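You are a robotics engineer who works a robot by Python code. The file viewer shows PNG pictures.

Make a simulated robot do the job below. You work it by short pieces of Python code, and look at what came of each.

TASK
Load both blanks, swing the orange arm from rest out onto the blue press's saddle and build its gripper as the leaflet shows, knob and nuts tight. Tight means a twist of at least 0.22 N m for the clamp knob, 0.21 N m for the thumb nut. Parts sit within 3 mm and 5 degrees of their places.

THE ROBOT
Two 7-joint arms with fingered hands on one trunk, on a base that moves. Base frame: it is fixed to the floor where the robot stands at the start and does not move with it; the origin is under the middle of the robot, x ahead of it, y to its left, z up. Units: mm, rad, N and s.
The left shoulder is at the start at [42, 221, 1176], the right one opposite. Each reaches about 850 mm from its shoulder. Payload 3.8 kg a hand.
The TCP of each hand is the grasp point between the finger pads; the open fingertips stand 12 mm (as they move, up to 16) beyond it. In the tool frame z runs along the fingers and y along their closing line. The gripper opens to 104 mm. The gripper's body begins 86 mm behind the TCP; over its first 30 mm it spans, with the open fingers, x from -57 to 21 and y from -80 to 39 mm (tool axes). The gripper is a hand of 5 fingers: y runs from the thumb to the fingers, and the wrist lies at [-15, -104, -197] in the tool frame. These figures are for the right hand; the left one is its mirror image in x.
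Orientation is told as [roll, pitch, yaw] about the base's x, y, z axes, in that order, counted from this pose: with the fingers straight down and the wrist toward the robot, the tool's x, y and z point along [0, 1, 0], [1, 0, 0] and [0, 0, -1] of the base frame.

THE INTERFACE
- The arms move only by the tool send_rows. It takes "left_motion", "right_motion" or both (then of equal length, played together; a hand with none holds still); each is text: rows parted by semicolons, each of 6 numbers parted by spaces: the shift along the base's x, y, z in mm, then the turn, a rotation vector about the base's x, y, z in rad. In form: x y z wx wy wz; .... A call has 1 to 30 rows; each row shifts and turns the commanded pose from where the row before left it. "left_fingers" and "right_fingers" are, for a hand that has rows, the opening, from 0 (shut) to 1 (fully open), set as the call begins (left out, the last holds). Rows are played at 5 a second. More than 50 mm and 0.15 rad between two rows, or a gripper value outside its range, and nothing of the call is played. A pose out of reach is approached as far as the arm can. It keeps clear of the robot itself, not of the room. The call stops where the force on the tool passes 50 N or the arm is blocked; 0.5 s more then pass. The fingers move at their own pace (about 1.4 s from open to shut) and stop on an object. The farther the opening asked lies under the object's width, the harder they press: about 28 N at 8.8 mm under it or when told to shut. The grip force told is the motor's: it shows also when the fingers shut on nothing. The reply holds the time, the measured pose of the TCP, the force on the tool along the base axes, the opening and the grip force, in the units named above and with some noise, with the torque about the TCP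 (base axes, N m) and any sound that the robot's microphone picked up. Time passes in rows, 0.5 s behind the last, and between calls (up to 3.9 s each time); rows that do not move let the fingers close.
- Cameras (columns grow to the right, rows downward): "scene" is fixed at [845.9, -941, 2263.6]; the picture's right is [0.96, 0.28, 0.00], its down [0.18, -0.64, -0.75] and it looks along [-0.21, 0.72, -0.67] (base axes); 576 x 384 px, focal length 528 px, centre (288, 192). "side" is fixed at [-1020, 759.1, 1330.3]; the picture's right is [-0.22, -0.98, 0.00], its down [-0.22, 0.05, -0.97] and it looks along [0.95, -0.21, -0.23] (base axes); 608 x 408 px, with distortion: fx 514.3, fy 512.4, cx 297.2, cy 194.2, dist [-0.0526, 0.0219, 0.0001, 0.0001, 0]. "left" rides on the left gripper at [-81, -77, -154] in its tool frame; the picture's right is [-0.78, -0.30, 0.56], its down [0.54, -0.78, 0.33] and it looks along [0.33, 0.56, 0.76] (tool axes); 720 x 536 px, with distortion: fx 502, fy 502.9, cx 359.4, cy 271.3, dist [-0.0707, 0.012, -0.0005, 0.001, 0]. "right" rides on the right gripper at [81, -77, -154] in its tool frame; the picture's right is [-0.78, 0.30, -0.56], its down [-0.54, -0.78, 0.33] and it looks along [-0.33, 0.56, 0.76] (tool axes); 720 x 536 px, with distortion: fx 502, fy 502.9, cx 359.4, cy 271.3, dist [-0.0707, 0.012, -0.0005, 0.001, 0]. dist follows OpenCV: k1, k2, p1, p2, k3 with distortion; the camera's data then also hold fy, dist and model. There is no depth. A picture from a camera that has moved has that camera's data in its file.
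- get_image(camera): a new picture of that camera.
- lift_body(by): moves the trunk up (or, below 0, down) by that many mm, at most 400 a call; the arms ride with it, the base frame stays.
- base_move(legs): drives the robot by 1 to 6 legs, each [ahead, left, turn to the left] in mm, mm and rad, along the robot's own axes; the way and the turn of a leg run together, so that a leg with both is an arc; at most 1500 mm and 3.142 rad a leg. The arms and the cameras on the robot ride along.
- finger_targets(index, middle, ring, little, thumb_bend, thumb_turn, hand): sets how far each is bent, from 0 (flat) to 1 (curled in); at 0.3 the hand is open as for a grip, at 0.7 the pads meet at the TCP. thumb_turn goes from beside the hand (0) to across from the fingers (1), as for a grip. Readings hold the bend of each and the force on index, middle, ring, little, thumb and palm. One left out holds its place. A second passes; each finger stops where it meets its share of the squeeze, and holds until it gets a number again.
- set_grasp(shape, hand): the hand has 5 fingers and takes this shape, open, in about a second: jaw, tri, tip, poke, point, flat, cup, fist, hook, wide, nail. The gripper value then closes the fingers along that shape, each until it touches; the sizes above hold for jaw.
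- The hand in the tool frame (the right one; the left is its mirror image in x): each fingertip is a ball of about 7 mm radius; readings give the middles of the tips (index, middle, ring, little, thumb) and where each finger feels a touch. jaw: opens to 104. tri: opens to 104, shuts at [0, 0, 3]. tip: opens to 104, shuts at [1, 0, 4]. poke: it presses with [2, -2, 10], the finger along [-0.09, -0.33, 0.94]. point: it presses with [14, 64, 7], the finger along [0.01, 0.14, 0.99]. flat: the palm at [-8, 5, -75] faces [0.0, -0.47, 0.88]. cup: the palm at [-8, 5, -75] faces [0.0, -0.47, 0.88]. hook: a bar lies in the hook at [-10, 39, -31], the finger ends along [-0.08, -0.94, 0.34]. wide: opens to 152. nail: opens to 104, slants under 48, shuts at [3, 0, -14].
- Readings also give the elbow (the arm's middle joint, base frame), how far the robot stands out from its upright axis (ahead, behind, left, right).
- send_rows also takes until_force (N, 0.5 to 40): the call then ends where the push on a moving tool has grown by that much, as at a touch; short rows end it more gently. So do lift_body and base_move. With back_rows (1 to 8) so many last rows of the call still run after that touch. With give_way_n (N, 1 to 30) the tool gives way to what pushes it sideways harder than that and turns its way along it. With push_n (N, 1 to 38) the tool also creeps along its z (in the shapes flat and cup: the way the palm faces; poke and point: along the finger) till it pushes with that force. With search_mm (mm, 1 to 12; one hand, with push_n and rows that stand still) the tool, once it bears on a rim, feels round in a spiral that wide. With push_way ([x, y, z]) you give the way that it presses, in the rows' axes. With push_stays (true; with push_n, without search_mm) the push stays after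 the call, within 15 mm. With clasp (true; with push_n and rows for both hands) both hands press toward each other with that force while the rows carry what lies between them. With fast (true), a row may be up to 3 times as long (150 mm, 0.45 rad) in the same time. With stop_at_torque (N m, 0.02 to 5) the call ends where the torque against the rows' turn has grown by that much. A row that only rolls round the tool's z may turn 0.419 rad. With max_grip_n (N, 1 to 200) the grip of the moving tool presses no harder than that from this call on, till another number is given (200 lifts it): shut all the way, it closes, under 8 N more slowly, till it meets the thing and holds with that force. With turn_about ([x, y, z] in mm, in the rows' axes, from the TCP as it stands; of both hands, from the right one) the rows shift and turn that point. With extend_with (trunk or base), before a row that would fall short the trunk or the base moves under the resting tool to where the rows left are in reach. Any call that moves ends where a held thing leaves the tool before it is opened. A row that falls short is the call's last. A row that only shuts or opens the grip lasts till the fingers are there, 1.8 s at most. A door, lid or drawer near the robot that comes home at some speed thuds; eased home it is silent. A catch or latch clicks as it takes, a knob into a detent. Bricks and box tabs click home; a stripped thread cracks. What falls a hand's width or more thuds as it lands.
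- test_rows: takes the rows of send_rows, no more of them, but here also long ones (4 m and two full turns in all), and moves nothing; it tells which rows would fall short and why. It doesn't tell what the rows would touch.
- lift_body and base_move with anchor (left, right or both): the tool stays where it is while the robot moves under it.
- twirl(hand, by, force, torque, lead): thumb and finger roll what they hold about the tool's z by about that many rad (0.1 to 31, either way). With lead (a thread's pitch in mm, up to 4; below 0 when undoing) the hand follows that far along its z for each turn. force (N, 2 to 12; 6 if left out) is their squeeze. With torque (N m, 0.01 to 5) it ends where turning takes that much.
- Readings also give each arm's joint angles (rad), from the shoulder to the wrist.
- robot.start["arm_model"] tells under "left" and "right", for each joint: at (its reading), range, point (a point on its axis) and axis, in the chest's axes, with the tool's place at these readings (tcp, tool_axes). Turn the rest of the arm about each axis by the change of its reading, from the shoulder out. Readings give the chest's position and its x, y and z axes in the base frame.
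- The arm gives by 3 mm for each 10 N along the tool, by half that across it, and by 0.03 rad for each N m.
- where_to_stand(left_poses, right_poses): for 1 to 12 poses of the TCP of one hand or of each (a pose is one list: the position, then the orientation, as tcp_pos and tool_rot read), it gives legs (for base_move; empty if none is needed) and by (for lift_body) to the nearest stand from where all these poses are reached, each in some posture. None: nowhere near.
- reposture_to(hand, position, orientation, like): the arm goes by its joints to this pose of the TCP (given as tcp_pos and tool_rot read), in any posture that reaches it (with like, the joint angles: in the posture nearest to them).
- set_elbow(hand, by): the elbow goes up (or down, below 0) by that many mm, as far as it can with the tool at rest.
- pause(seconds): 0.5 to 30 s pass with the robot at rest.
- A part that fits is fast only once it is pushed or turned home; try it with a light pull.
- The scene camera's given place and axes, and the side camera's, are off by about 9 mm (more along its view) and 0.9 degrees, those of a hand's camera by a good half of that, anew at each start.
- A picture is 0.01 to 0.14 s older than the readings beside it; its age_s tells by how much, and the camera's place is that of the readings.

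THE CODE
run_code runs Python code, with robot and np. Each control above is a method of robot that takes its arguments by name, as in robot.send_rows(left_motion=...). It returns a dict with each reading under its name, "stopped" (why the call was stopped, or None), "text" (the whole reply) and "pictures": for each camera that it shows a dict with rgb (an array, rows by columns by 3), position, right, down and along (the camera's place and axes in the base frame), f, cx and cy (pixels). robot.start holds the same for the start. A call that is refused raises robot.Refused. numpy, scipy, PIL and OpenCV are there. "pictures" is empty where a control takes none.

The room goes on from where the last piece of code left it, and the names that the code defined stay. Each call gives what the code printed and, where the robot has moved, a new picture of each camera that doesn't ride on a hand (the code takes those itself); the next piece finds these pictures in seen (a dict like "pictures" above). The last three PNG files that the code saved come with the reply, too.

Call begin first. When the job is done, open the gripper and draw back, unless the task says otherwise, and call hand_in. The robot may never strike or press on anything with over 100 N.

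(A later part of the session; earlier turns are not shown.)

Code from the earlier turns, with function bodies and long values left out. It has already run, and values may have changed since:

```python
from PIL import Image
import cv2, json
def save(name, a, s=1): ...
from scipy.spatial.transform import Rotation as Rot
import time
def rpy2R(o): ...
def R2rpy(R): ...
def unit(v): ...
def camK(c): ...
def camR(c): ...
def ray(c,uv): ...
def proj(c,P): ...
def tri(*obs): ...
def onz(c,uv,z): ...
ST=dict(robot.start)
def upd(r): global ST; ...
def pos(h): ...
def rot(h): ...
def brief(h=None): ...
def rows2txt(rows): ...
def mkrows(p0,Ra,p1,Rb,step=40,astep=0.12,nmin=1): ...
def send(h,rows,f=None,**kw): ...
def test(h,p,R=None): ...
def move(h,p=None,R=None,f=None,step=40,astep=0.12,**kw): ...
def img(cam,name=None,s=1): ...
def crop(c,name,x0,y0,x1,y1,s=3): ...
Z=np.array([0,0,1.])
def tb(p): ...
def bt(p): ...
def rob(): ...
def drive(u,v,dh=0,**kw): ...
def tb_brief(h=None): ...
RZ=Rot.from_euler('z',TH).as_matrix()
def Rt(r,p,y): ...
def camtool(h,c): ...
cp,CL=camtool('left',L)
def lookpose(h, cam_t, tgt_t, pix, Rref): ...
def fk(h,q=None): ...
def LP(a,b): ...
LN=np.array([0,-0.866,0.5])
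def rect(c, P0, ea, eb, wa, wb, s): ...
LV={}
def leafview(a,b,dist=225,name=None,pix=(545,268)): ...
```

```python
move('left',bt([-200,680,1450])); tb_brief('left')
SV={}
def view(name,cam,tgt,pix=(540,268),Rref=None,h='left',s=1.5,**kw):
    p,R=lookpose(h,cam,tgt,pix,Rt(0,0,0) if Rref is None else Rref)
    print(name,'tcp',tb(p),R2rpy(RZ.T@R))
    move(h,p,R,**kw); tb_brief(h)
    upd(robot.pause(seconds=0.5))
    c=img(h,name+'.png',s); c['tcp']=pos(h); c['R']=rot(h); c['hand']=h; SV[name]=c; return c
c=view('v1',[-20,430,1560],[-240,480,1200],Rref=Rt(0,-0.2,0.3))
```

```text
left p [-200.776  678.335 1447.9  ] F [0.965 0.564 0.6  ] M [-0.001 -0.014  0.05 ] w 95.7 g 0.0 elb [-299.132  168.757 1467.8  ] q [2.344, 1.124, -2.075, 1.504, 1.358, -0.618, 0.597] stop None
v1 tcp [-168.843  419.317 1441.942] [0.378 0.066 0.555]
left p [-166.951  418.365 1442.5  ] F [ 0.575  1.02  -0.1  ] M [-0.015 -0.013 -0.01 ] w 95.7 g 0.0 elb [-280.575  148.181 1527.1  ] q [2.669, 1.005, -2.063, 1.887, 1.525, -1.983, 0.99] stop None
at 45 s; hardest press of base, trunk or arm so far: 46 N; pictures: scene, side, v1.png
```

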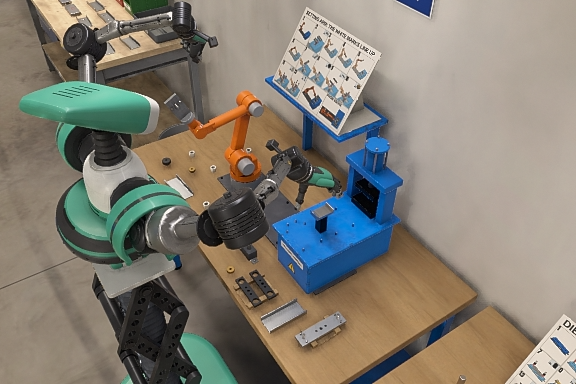

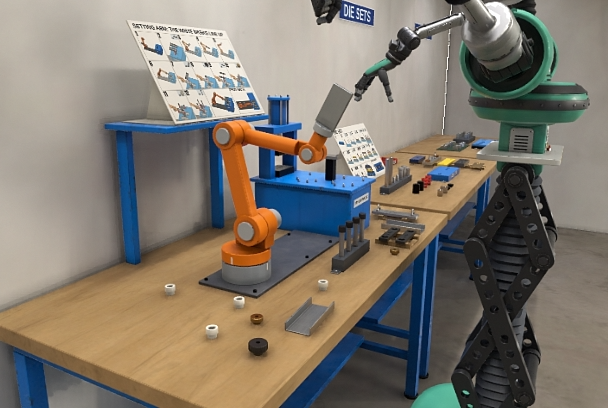

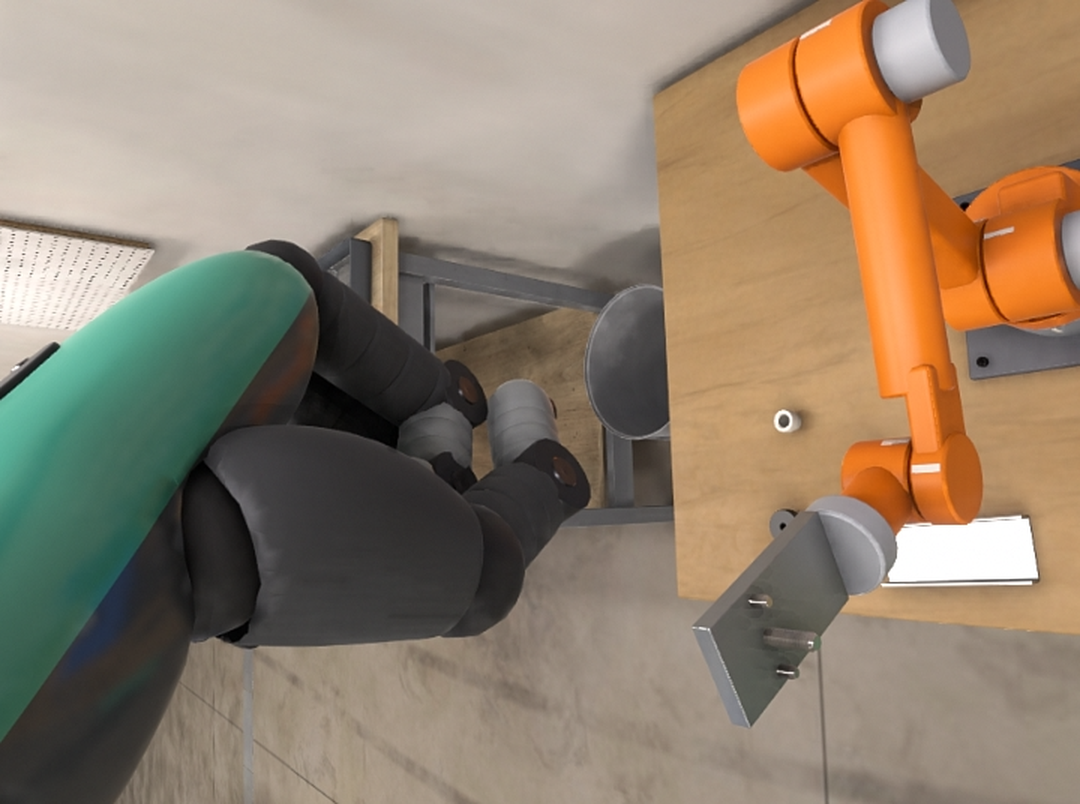

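```python
move('left',bt([-60,440,1440]),Rt(0,-0.2,0.2))
drive(400,0)
move('right',bt([760,330,1250])); tb_brief()
c=view('v2',[260,330,1430],[290,560,1000],Rref=Rt(0,-0.2,0.0))
c=view('v3',[380,330,1300],[350,400,850],Rref=Rt(0,0,0.0))
```

```text
drive (array([396.679,   4.937]), np.float64(-0.0021926504851987882)) None
left p [ 164.616  405.689 1440.8  ] F [ 0.846 -0.065  0.   ] M [-0.001 -0.014  0.03 ] w 95.7 g 0.1 elb [ -79.546   94.345 1496.8  ] q [2.615, 1.155, -1.873, 2.169, 1.503, -1.56, 1.141] stop None
right p [ 760.24   326.029 1250.6  ] F [ 0.792 -0.77   0.2  ] M [ 0.034 -0.024  0.05 ] w 103.7 g 0.0 elb [ 857.795  -91.889 1508.6  ] q [0.824, 2.255, -0.749, 2.45, 1.712, -0.749, 0.49] stop None
v2 tcp [ 198.353  418.093 1273.012] [-0.096 -0.051 -0.048]
left p [ 199.097  416.936 1274.2  ] F [-0.195  1.15   0.1  ] M [ 0.022  0.005 -0.03 ] w 95.7 g 0.1 elb [ -96.326  100.246 1431.8  ] q [2.313, 1.3, -2.039, 2.332, 1.333, -1.169, 1.077] stop None
v3 tcp [ 295.963  358.569 1131.692] [0.015 0.288 0.023]
left p [ 296.791  357.506 1130.4  ] F [-0.065  0.076  0.3  ] M [0.016 0.027 0.   ] w 95.7 g 0.0 elb [ -13.64   226.432 1465.2  ] q [2.044, 0.778, -2.129, 2.276, 1.307, -1.176, 1.539] stop None
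at 56 s; hardest press of base, trunk or arm so far: 46 N; pictures: scene, side, v2.png, v3.png
```

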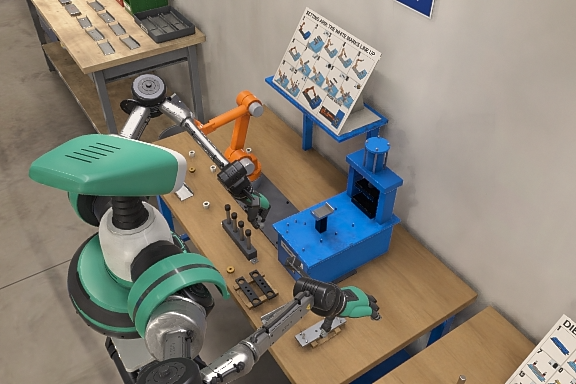

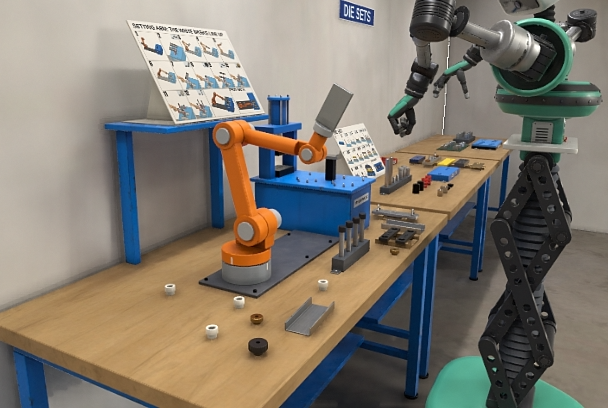

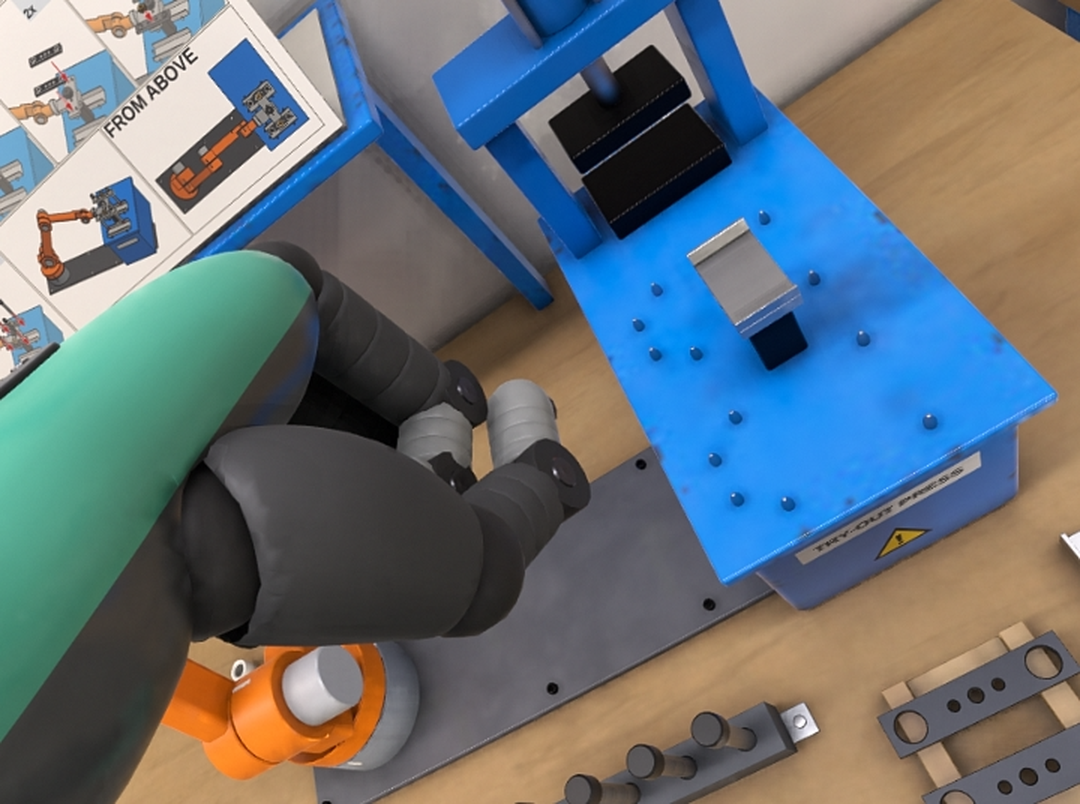

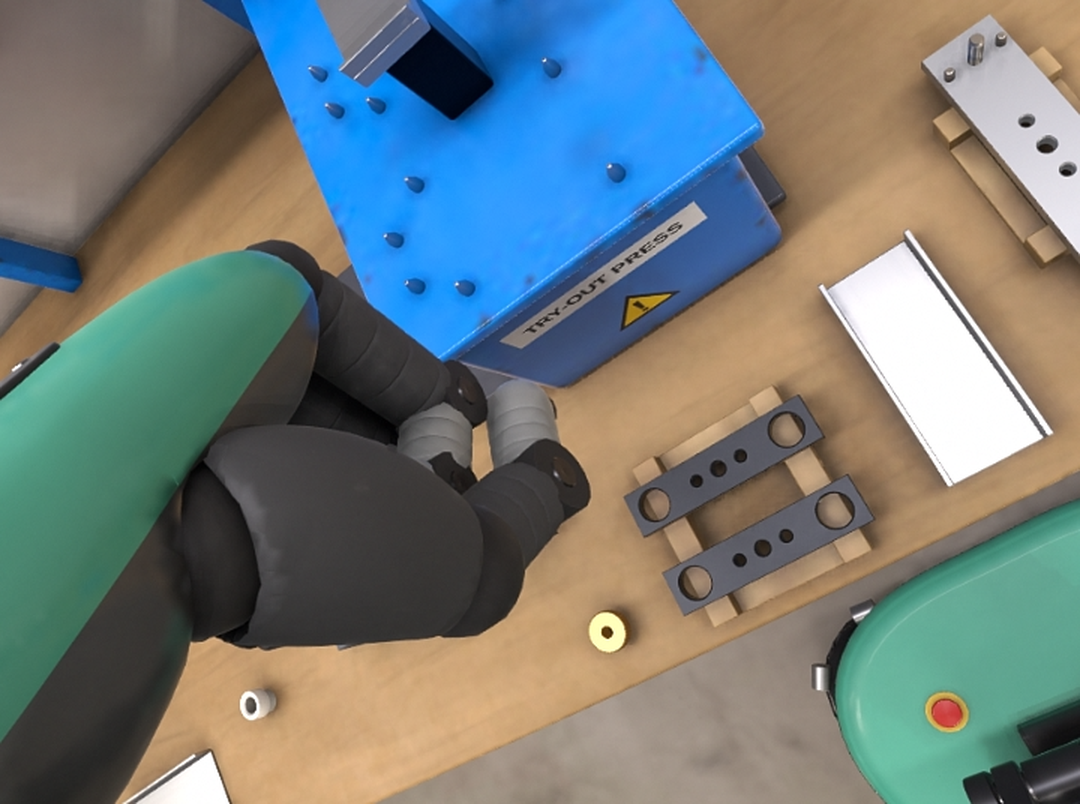

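```python
def snap(name,h='left',s=None):
    r=upd(robot.pause(seconds=0.5))
    c=img(h,(name+'.png') if s else None,s or 1); c['tcp']=pos(h); c['R']=rot(h); c['hand']=h; SV[name]=c; return c
cal=[([330,400,1150],(0,0.1,-0.4)),([380,380,1100],(0,0.1,-0.9)),([420,380,1080],(0.25,0.1,-0.4)),([440,340,1050],(0,0,0.0)),([440,380,1080],(0,0,0.5)),([380,420,1140],(-0.25,0,0.4)),([300,440,1160],(-0.3,-0.2,0)),([260,330,1120],(0,-0.3,-0.3)),([240,500,1180],(0,0.2,0.0)),([200,400,1120],(0.1,0.1,0.1))]
for i,(p,o) in enumerate(cal):
    move('left',bt(p),Rt(*o)); tb_brief('left')
    if ST['stopped']: break
    snap('c%d'%i)
def sheet(names,fn,cols=3,s=0.7):
    ims=[cv2.resize(SV[n]['rgb'],None,fx=s,fy=s,interpolation=cv2.INTER_AREA) for n in names]
    while len(ims)%cols: ims.append(np.zeros_like(ims[0]))
    save(fn,np.vstack([np.hstack(ims[i:i+cols]) for i in range(0,len(ims),cols)]))
sheet(['c%d'%i for i in range(10)],'a.png',4,0.6)
```

```text
left p [ 330.297  400.316 1150.4  ] F [-0.119  1.215  0.8  ] M [-0.008 -0.007 -0.01 ] w 95.7 g 0.0 elb [ -13.271  224.773 1466.3  ] q [2.042, 0.77, -2.108, 2.218, 1.189, -0.949, 1.194] stop None
left p [ 381.275  379.869 1100.9  ] F [ 0.466 -0.39  -0.2  ] M [ 0.    0.   -0.02] w 95.7 g 0.1 elb [  18.217  254.264 1448.   ] q [1.92, 0.648, -2.143, 2.122, 1.243, -0.674, 0.724] stop None
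left p [ 419.216  379.857 1080.2  ] F [ 0.271 -0.163  0.   ] M [-0.02   0.023  0.01 ] w 95.7 g 0.1 elb [ 125.534  300.543 1437.2  ] q [1.841, 0.258, -2.068, 2.053, 0.981, -1.223, 1.492] stop None
left p [ 438.858  339.269 1049.7  ] F [0.575 1.02  1.1  ] M [-0.005  0.022  0.01 ] w 95.7 g 0.1 elb [ 137.172  309.86  1392.2  ] q [1.669, 0.22, -2.053, 2.121, 0.801, -1.415, 2.103] stop None
left p [ 440.399  380.497 1078.3  ] F [-0.065  0.998 -0.6  ] M [ 0.    0.   -0.01] w 95.7 g 0.1 elb [ 166.805  313.396 1387.2  ] q [1.641, 0.126, -1.908, 1.888, 1.047, -1.672, 2.32] stop None
left p [ 376.134  419.98  1141.4  ] F [-0.651  0.759  1.1  ] M [0.022 0.005 0.03 ] w 95.7 g 0.0 elb [  44.043  278.375 1420.4  ] q [1.766, 0.562, -1.902, 2.182, 0.883, -1.421, 2.224] stop None
left p [ 302.411  438.843 1158.8  ] F [-0.271 -0.759 -0.3  ] M [-0.037 -0.018 -0.01 ] w 95.7 g 0.1 elb [ -64.468  182.473 1407.   ] q [1.852, 1.052, -2.058, 2.356, 0.578, -0.939, 1.785] stop None
left p [ 285.685  395.664 1142.8  ] F [ 1.02   0.347 -1.1  ] M [ 0.009  0.021 -0.05 ] w 95.7 g 0.0 elb [ -83.103  154.12  1401.8  ] q [1.871, 1.155, -2.169, 2.51, 0.417, -0.983, 1.705] stop None
left p [ 240.945  500.876 1180.4  ] F [-0.423  0.033 -0.8  ] M [0.023 0.02  0.01 ] w 95.7 g 0.1 elb [ -16.07   220.662 1460.9  ] q [2.004, 0.812, -2.044, 1.847, 1.417, -1.105, 1.07] stop None
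left p [ 199.769  399.863 1119.9  ] F [-1.063  0.011 -0.2  ] M [-0.013  0.015 -0.02 ] w 95.7 g 0.0 elb [ -66.192  173.882 1427.3  ] q [1.995, 1.054, -2.185, 2.309, 0.981, -1.237, 1.442] stop None
at 76 s; hardest press of base, trunk or arm so far: 46 N; pictures: scene, side, a.png
```

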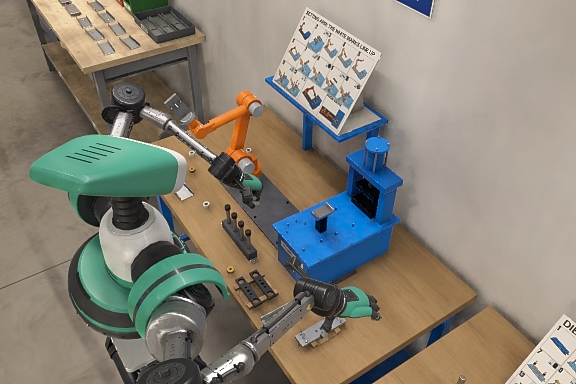

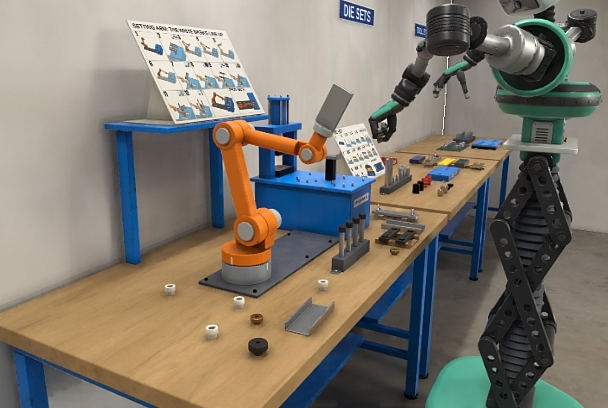

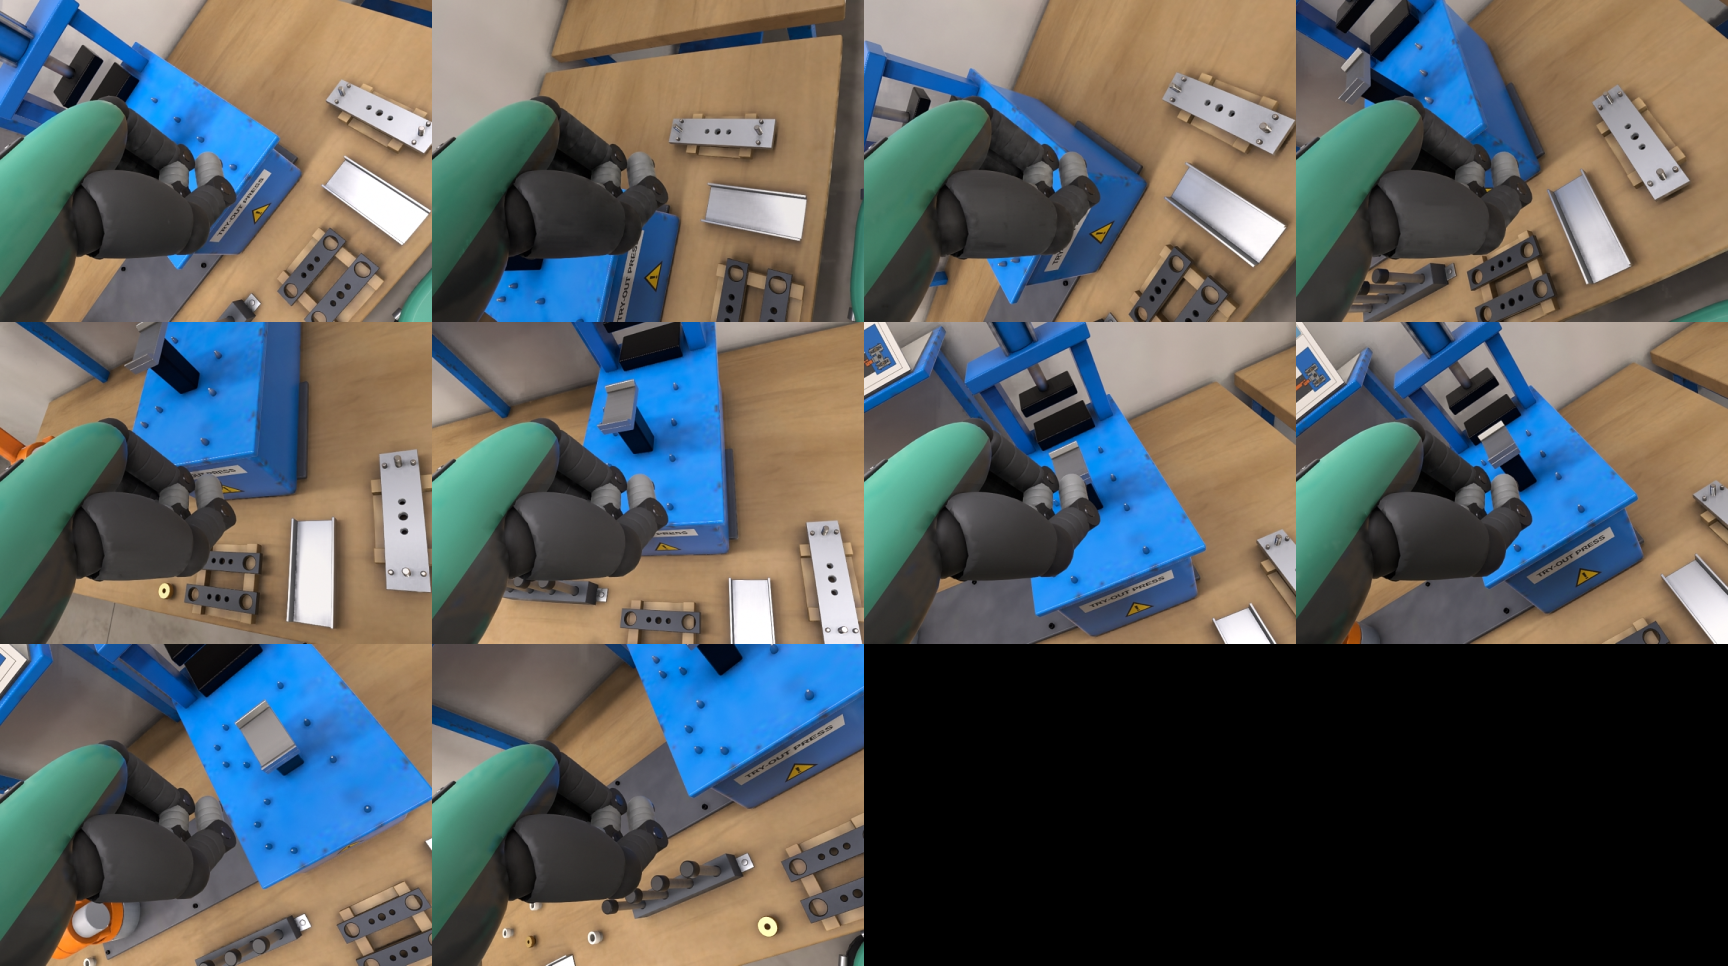

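```python
from scipy.optimize import least_squares
from scipy.sparse import lil_matrix
names=['v2','v3']+['c%d'%i for i in range(10)]
for n in names:
    c=SV[n]; print(n,c['R'].T@(c['position']-c['tcp']),Rot.from_matrix(CL.T@c['R'].T@camR(c)).as_rotvec()*1000)
handmask=np.full((536,720),255,np.uint8)
cv2.fillPoly(handmask,[np.array([[0,215],[160,150],[210,155],[335,240],[380,245],[402,320],[350,410],[300,435],[135,445],[90,536],[0,536]])],0)
sift=cv2.SIFT_create(nfeatures=6000,contrastThreshold=0.012)
def feats(c,mask):
    g=cv2.cvtColor(c['rgb'],cv2.COLOR_RGB2GRAY)
    k,d=sift.detectAndCompute(g,mask); 
    d=np.sqrt(d/d.sum(1,keepdims=True))
    return np.array([p.pt for p in k])-0.25,d
def undist(c,uv):
    K,d=camK(c); return cv2.undistortPoints(np.array(uv,float).reshape(-1,1,2),K,d)[:,0,:]
def matchall(cams,mask,tol=0.02):
    F=[feats(c,mask) for c in cams]; N=[undist(c,f[0]) for c,f in zip(cams,F)]
    bf=cv2.BFMatcher(); par={}
    def find(a):
        while par.setdefault(a,a)!=a: a=par[a]
        return a
    for i in range(len(cams)):
        for j in range(i+1,len(cams)):
            ms=[m[0] for m in bf.knnMatch(F[i][1],F[j][1],k=2) if m[0].distance<0.8*m[1].distance]
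            if len(ms)<8: continue
            a=np.array([m.queryIdx for m in ms]);b=np.array([m.trainIdx for m in ms])
            da=np.c_[N[i][a],np.ones(len(a))]@camR(cams[i]).T; db=np.c_[N[j][b],np.ones(len(a))]@camR(cams[j]).T
            t=np.array(cams[j]['position'])-cams[i]['position']
            n=np.cross(t,da); n/=np.linalg.norm(n,axis=1,keepdims=True)
            ok=np.abs((n*db).sum(1))<tol
            if ok.sum()<10: continue
            a,b=a[ok],b[ok]
            E,inl=cv2.findEssentialMat(N[i][a],N[j][b],np.eye(3),cv2.RANSAC,0.999,1.0/502)
            if inl is None or inl.sum()<10: continue
            for x,y in zip(a[inl[:,0]>0],b[inl[:,0]>0]): par[find((i,x))]=find((j,y))
    tr={}
    for k in list(par): tr.setdefault(find(k),[]).append(k)
    out=[]
    for t in tr.values():
        ii=[i for i,_ in t]
        if len(set(ii))==len(ii) and len(ii)>=2: out.append([(i,F[i][0][x]) for i,x in t])
    return out
cams=[SV[n] for n in names]
tracks=matchall(cams,handmask)
print(len(tracks),np.bincount([len(t) for t in tracks]))
```

```text
v2 [ -80.888  -78.187 -153.154] [-0.787 -2.076 -1.81 ]
v3 [ -82.117  -77.981 -153.588] [-0.071  0.356 -1.456]
c0 [ -82.593  -76.414 -153.919] [-1.43  -1.798 -1.051]
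c1 [ -81.47   -76.073 -152.506] [-1.2   -2.033 -0.871]
c2 [ -81.413  -78.153 -153.893] [-0.075 -1.166 -0.749]
c3 [ -81.119  -77.486 -153.7  ] [ 0.038  0.103 -0.362]
c4 [ -81.881  -77.522 -154.241] [-0.916 -1.252 -1.249]
c5 [ -82.587  -76.479 -152.949] [-1.773 -0.507 -0.423]
c6 [ -81.495  -76.819 -153.749] [-2.123  0.049 -4.844]
c7 [ -80.364  -78.383 -155.223] [-2.262  0.094 -0.944]
c8 [ -80.84   -77.398 -153.576] [ 0.472  0.797 -3.228]
c9 [ -82.795  -75.498 -153.034] [-0.838 -0.35  -3.003]
707 [  0   0 402 158  63  38  28  10   5   2   1]
at 76 s; hardest press of base, trunk or arm so far: 46 N; pictures: none, as the robot has not moved
```

```python
def BA(cams,tracks,he0=np.zeros(6),fixhe=False,sp=0.4,sa=0.0008,verbose=True):
    nc=len(cams)
    Rc=np.array([camR(c) for c in cams]); Pc=np.array([c['position'] for c in cams],float)
    def poses(he,dv):
        R=Rot.from_rotvec(dv[:,3:]).as_matrix()@Rc@Rot.from_rotvec(he[3:]).as_matrix()
        P=Pc+Rc@he[:3]+dv[:,:3]; return R,P
    for it in range(2):
        X0=[];T_=[]
        for t in tracks:
            if it==0:
                P,e=tri(*[(cams[i],uv) for i,uv in t])
                ds=[(P-Pc[i])@Rc[i][:,2] for i,_ in t]
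                dirs=np.array([unit(P-Pc[i]) for i,_ in t])
                if max(e)<10 and min(ds)>100 and max(ds)<900 and (dirs@dirs.T).min()<0.995: X0.append(P);T_.append(t)
        if it==1:
            keep=[k for k in range(len(tracks)) if err[pi==k].max()<1.0]
            T_=[tracks[k] for k in keep]; X0=X[keep]
        tracks=T_; X0=np.array(X0)
        ci=np.array([i for t in tracks for i,_ in t]); pi=np.array([k for k,t in enumerate(tracks) for _ in t])
        ob=undist(cams[0],np.array([uv for t in tracks for _,uv in t]))
        def f(x):
            he=x[:6]*[1,1,1,1e-3,1e-3,1e-3]; dv=x[6:6+6*nc].reshape(nc,6)*[1,1,1,1e-3,1e-3,1e-3]; X=x[6+6*nc:].reshape(-1,3)
            R,P=poses(he,dv); q=np.einsum('nij,ni->nj',R[ci],X[pi]-P[ci])
            r=(q[:,:2]/q[:,2:]-ob)*502/0.35
            n=np.linalg.norm(r,axis=1,keepdims=True); r=r*np.sqrt(2*(np.sqrt(1+n*n)-1))/(n+1e-9)
            pr=(he-he0)/(np.array([1e-3]*3+[1e-6]*3) if fixhe else np.array([6,6,6,.01,.01,.01]))
            return np.r_[r.ravel(),(dv/[sp,sp,sp,sa,sa,sa]).ravel(),pr]
        x0=np.r_[he0/[1,1,1,1e-3,1e-3,1e-3],np.zeros(6*nc),X0.ravel()] if it==0 else np.r_[x[:6+6*nc],X0.ravel()]
        no=len(ci); A=lil_matrix((2*no+6*nc+6,len(x0)),dtype=int)
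        for k in range(no):
            for rr in (2*k,2*k+1):
                A[rr,:6]=1; A[rr,6+6*ci[k]:12+6*ci[k]]=1; A[rr,6+6*nc+3*pi[k]:9+6*nc+3*pi[k]]=1
        for k in range(6*nc): A[2*no+k,6+k]=1
        for k in range(6): A[2*no+6*nc+k,k]=1
        from scipy.optimize._numdiff import approx_derivative, group_columns
        from scipy.sparse.linalg import spsolve
        import scipy.sparse as sps
        A=A.tocsr(); grp=group_columns(A); x=x0.copy(); lam=1e-4
        for k in range(40):
            r=f(x); J=approx_derivative(f,x,method='2-point',abs_step=1e-4,sparsity=(A,grp)); H=(J.T@J).tocsc()
            while True:
                dx=spsolve(H+lam*sps.diags(H.diagonal()+1e-6),-J.T@r)
                if (f(x+dx)**2).sum()<=(r**2).sum() or lam>1e4: break
                lam*=10
            x=x+dx; lam=max(lam/10,1e-9)
            if np.abs(dx[:6+6*nc]).max()<2e-3: break
        he=x[:6]*[1,1,1,1e-3,1e-3,1e-3]; dv=x[6:6+6*nc].reshape(nc,6)*[1,1,1,1e-3,1e-3,1e-3]; X=x[6+6*nc:].reshape(-1,3)
        R,P=poses(he,dv); q=np.einsum('nij,ni->nj',R[ci],X[pi]-P[ci]); err=np.linalg.norm((q[:,:2]/q[:,2:]-ob)*502,axis=1)
        if verbose: print(it,len(tracks),'med err',np.median(err),'he',x[:6])
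    if verbose:
        print(x[6:6+6*nc].reshape(nc,6))
        Hi=np.linalg.inv(H.toarray()); print('sd',np.sqrt(np.diag(Hi)[:6]))
    return he,R,P,X,tracks
t0=time.time()
he,Rb,Pb,X,trk=BA(cams,tracks); print(time.time()-t0)
```

```text
0 546 med err 0.2598867693435646 he [ 4.375  4.338  4.883  4.302 -2.911 -1.268]
1 419 med err 0.17641536769287045 he [ 4.951  3.792  4.98   3.645 -3.591 -0.458]
[[ 0.4   -0.373  0.172 -0.282 -0.845 -0.506]
 [ 0.225  0.275 -0.073  0.125  0.168 -0.062]
 [-0.136  0.238 -0.32   0.608 -0.42   2.193]
 [-0.611  0.089  0.857  0.286  0.261  0.614]
 [ 0.571 -0.209  0.126 -0.799 -0.964 -0.294]
 [ 0.122 -0.284 -0.096  0.132 -0.182  1.144]
 [-0.142  0.399  0.083 -0.148  0.146 -0.265]
 [-0.311 -0.618 -0.148 -0.592 -0.104  0.315]
 [-0.117  0.551  0.248  1.012  0.969 -1.1  ]
 [ 0.656 -0.099 -0.56  -0.404 -0.321 -0.937]
 [ 0.226  0.126 -0.136  0.391 -0.479 -0.465]
 [-0.861 -0.075 -0.147 -0.224  1.576 -0.848]]
sd [0.487 0.499 0.72  1.099 0.724 1.087]
5.1179749965667725
at 76 s; hardest press of base, trunk or arm so far: 46 N; pictures: none, as the robot has not moved
```

```python
HE={'left':he.copy(),'right':np.zeros(6)}
def setpose(c,R,P):
    c=dict(c); c['position']=np.array(P); c['right'],c['down'],c['along']=R[:,0],R[:,1],R[:,2]; c['fixed']=True; return c
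def fix(c,h='left'):
    if c.get('fixed'): return c
    R=camR(c); e=HE[h]
    return setpose(c,R@Rot.from_rotvec(e[3:]).as_matrix(),np.array(c['position'])+R@e[:3])
CV={n:setpose(SV[n],Rb[i],Pb[i]) for i,n in enumerate(names)}
Xt=tb(X)
hh,ed=np.histogram(Xt[:,2],bins=np.arange(800,1100,2)); print([(int(e),int(h)) for h,e in zip(hh,ed) if h>3])
t0=ST['time']
for k in range(4):
    r=robot.get_image(camera='left'); c=r['pictures']['left']; print(c['position'],c['along'],r.keys() if k==0 else '')
for k in range(3):
    upd(robot.pause(seconds=0.5)); print(ST['time'],pos('left'),ST['left_tool_rot'],ST['robot x, y, heading'])
```

```text
[(800, 14), (802, 8), (804, 4), (806, 4), (808, 5), (810, 12), (812, 22), (814, 27), (816, 8), (818, 8), (820, 9), (822, 19), (824, 16), (826, 4), (834, 4), (840, 5), (912, 4), (914, 10), (916, 11), (918, 20), (920, 15), (924, 4), (928, 5), (968, 5), (970, 9), (972, 24), (974, 21), (976, 4), (978, 5)]
[ 457.3   68.2 1270.9] [-0.058  0.626 -0.777] dict_keys(['stopped', 'text', 'taken', 'pictures'])
[ 457.3   68.2 1270.9] [-0.058  0.626 -0.777] 
[ 457.3   68.2 1270.9] [-0.058  0.626 -0.777] 
[ 457.3   68.2 1270.9] [-0.058  0.626 -0.777] 
76.7 [ 412.2  173.6 1119.8] [0.099, 0.103, 0.958] [304.2, -254.2, 0.86]
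77.2 [ 412.1  173.6 1119.8] [0.099, 0.103, 0.958] [304.2, -254.2, 0.86]
77.7 [ 412.1  173.6 1119.8] [0.099, 0.103, 0.958] [304.2, -254.2, 0.86]
at 78 s; hardest press of base, trunk or arm so far: 46 N; pictures: scene, side
```

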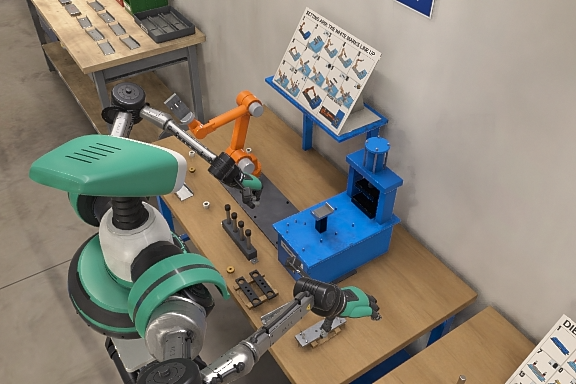

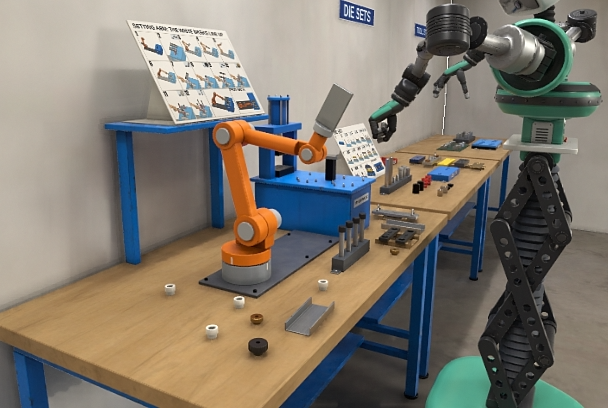

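```python
from PIL import ImageDraw
def ortho(c,u0,u1,v0,v1,z,s=4,grid=10,name=None,marks=None):
    a=rect(c,[u0,v1,z],[1,0,0],[0,-1,0],u1-u0,v1-v0,s)
    im=Image.fromarray(a); d=ImageDraw.Draw(im,'RGBA')
    if grid:
        for u in np.arange(np.ceil(u0/grid)*grid,u1,grid):
            x=(u-u0)*s; d.line([(x,0),(x,im.height)],fill=(255,255,0,45)); 
            if grid*s>=30 or round(u/grid)%2==0: d.text((x+2,2),'%d'%u,fill=(255,0,0,255))
        for v in np.arange(np.ceil(v0/grid)*grid,v1,grid):
            y=(v1-v)*s; d.line([(0,y),(im.width,y)],fill=(255,255,0,45)); d.text((2,y+2),'%d'%v,fill=(255,0,0,255))
    for m in (marks or []):
        x=(m[0]-u0)*s;y=(v1-m[1])*s; r=(m[2] if len(m)>2 else 0.5)*s; d.ellipse([x-r,y-r,x+r,y+r],outline=(0,255,0,255))
    a=np.array(im)
    if name: save(name,a)
    return a
a=ortho(CV['c8'],170,430,430,720,972,4); b=ortho(CV['c5'],170,430,430,720,972,4)
save('a.png',np.hstack([a,b]))
ortho(CV['v3'],130,630,250,500,815,3.5,name='b.png');
```

```text
at 78 s; hardest press of base, trunk or arm so far: 46 N; pictures: b.png
```

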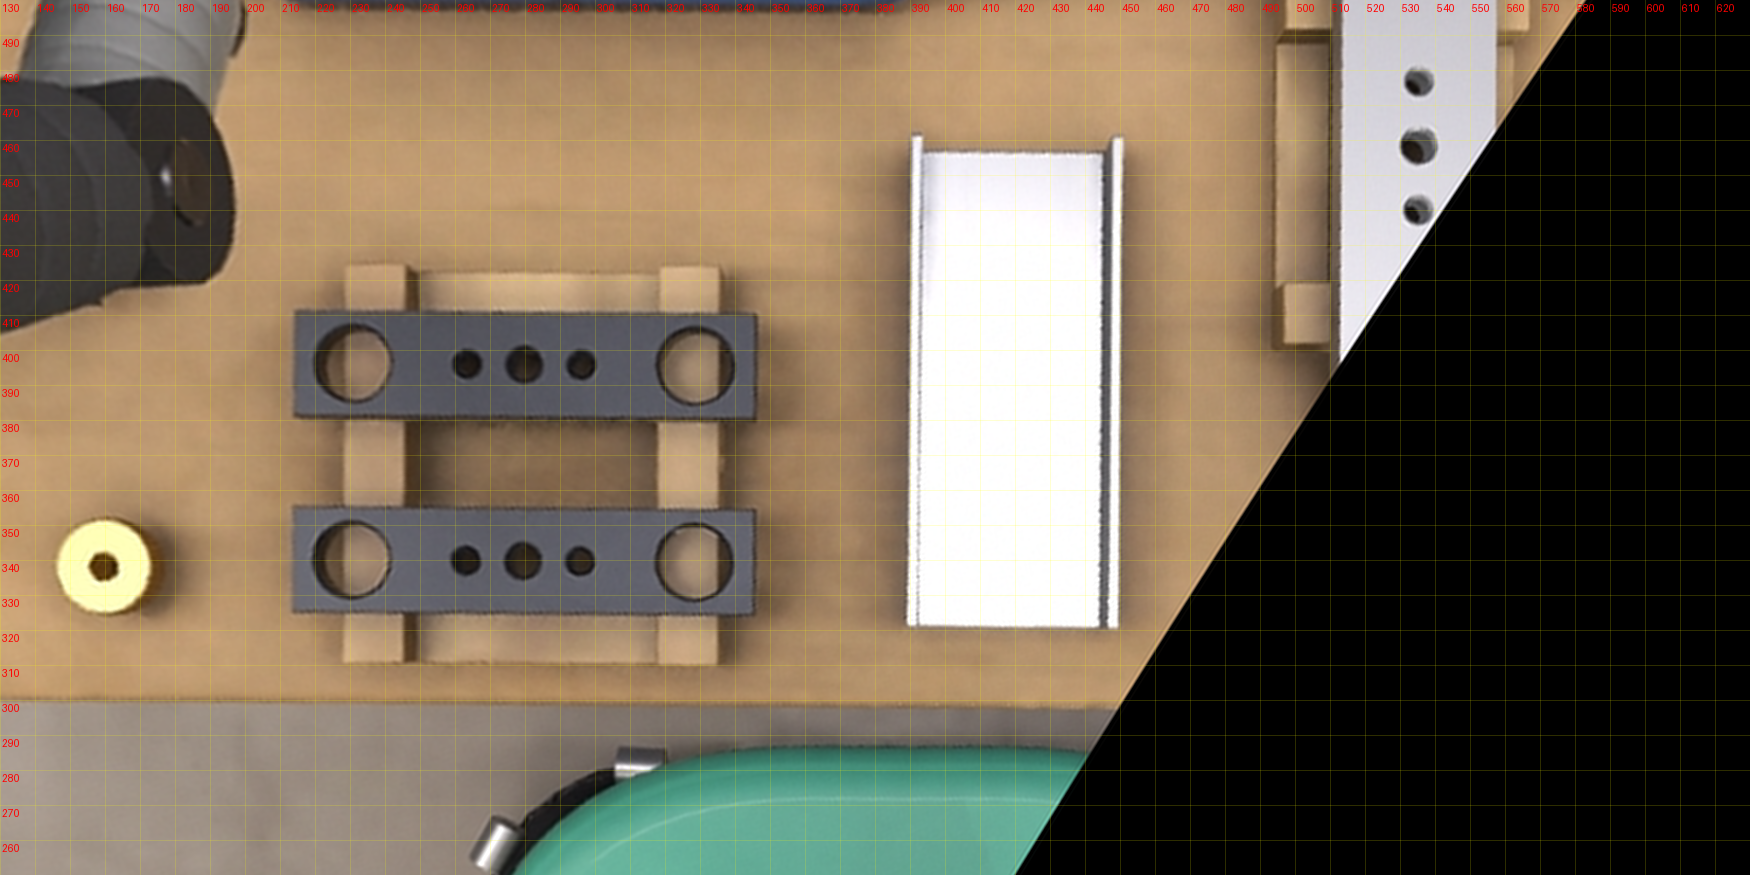

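```python
TH=np.radians(48.95)
U=np.array([np.sin(TH),-np.cos(TH),0]);V=np.array([np.cos(TH),np.sin(TH),0]);T=np.array([U,V,Z]).T
RZ=Rot.from_euler('z',TH).as_matrix()
a=ortho(CV['c8'],170,420,440,720,972,3.8); b=ortho(CV['c5'],170,420,440,720,972,3.8)
save('a.png',np.hstack([a,b]))
```

```text
at 78 s; hardest press of base, trunk or arm so far: 46 N; pictures: a.png
```

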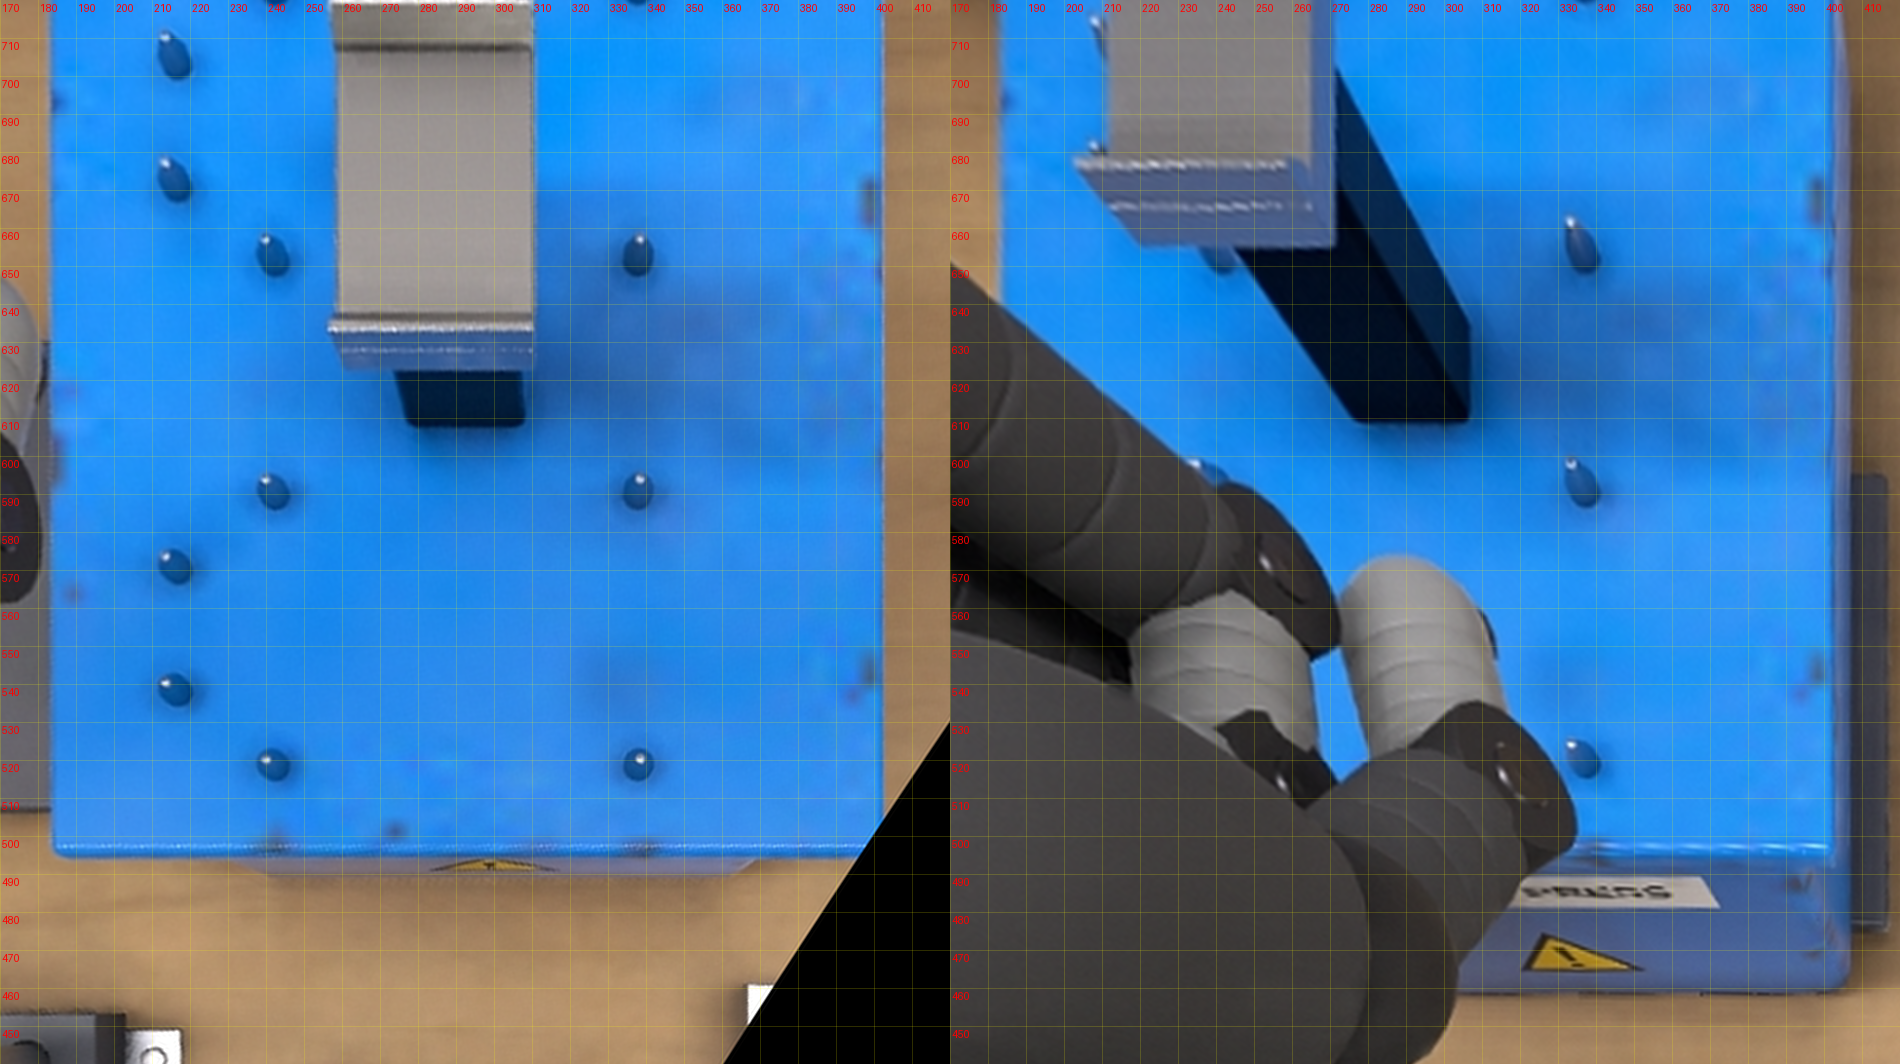

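```python
def bestz(cs,u0,u1,v0,v1,zs,s=3,mask=None):
    sc=[]
    for z in zs:
        ims=[]
        for c in cs:
            g=cv2.cvtColor(rect(c,[u0,v1,z],[1,0,0],[0,-1,0],u1-u0,v1-v0,s),cv2.COLOR_RGB2GRAY).astype('f4')
            g=cv2.GaussianBlur(g,(0,0),1.2); e=np.hypot(cv2.Sobel(g,cv2.CV_32F,1,0),cv2.Sobel(g,cv2.CV_32F,0,1)); e=np.sqrt(e)
            e=e-e.mean(); ims.append(e.ravel()/np.linalg.norm(e))
        M=np.array(ims)@np.array(ims).T; n=len(cs); sc.append((M.sum()-n)/(n*n-n))
    k=int(np.argmax(sc)); return zs[k],round(float(sc[k]),2)
g=lambda *n:[CV[k] for k in n]
print('press edge',bestz(g('v2','v3','c5','c6','c7','c4'),385,410,510,600,np.arange(965,982,0.5)))
print('press stain',bestz(g('v2','v3','c8','c6','c9','c0'),380,400,520,560,np.arange(965,982,0.5)))
print('rail',bestz(g('v3','c0','c3','c4','c9'),255,300,390,408,np.arange(810,835,0.5)))
print('bar',bestz(g('c0','c1','c2','c3','c4','c5'),520,545,435,490,np.arange(810,835,0.5)))
print('saddle',bestz(g('v2','c8','c5'),272,312,600,645,np.arange(1030,1090,0.5)))
print('table',bestz(g('v3','c0','c2','c3','c4'),455,480,330,470,np.arange(790,810,0.5)))
a=ortho(CV['c4'],370,590,300,570,802,4); b=ortho(CV['c1'],370,590,300,570,802,4)
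save('a.png',np.hstack([a,b]))
```

```text
press edge (np.float64(972.5), 0.44)
press stain (np.float64(974.0), 0.54)
rail (np.float64(824.0), 0.9)
bar (np.float64(824.0), 0.92)
saddle (np.float64(1061.5), 0.67)
table (np.float64(794.5), 0.26)
at 78 s; hardest press of base, trunk or arm so far: 46 N; pictures: a.png
```

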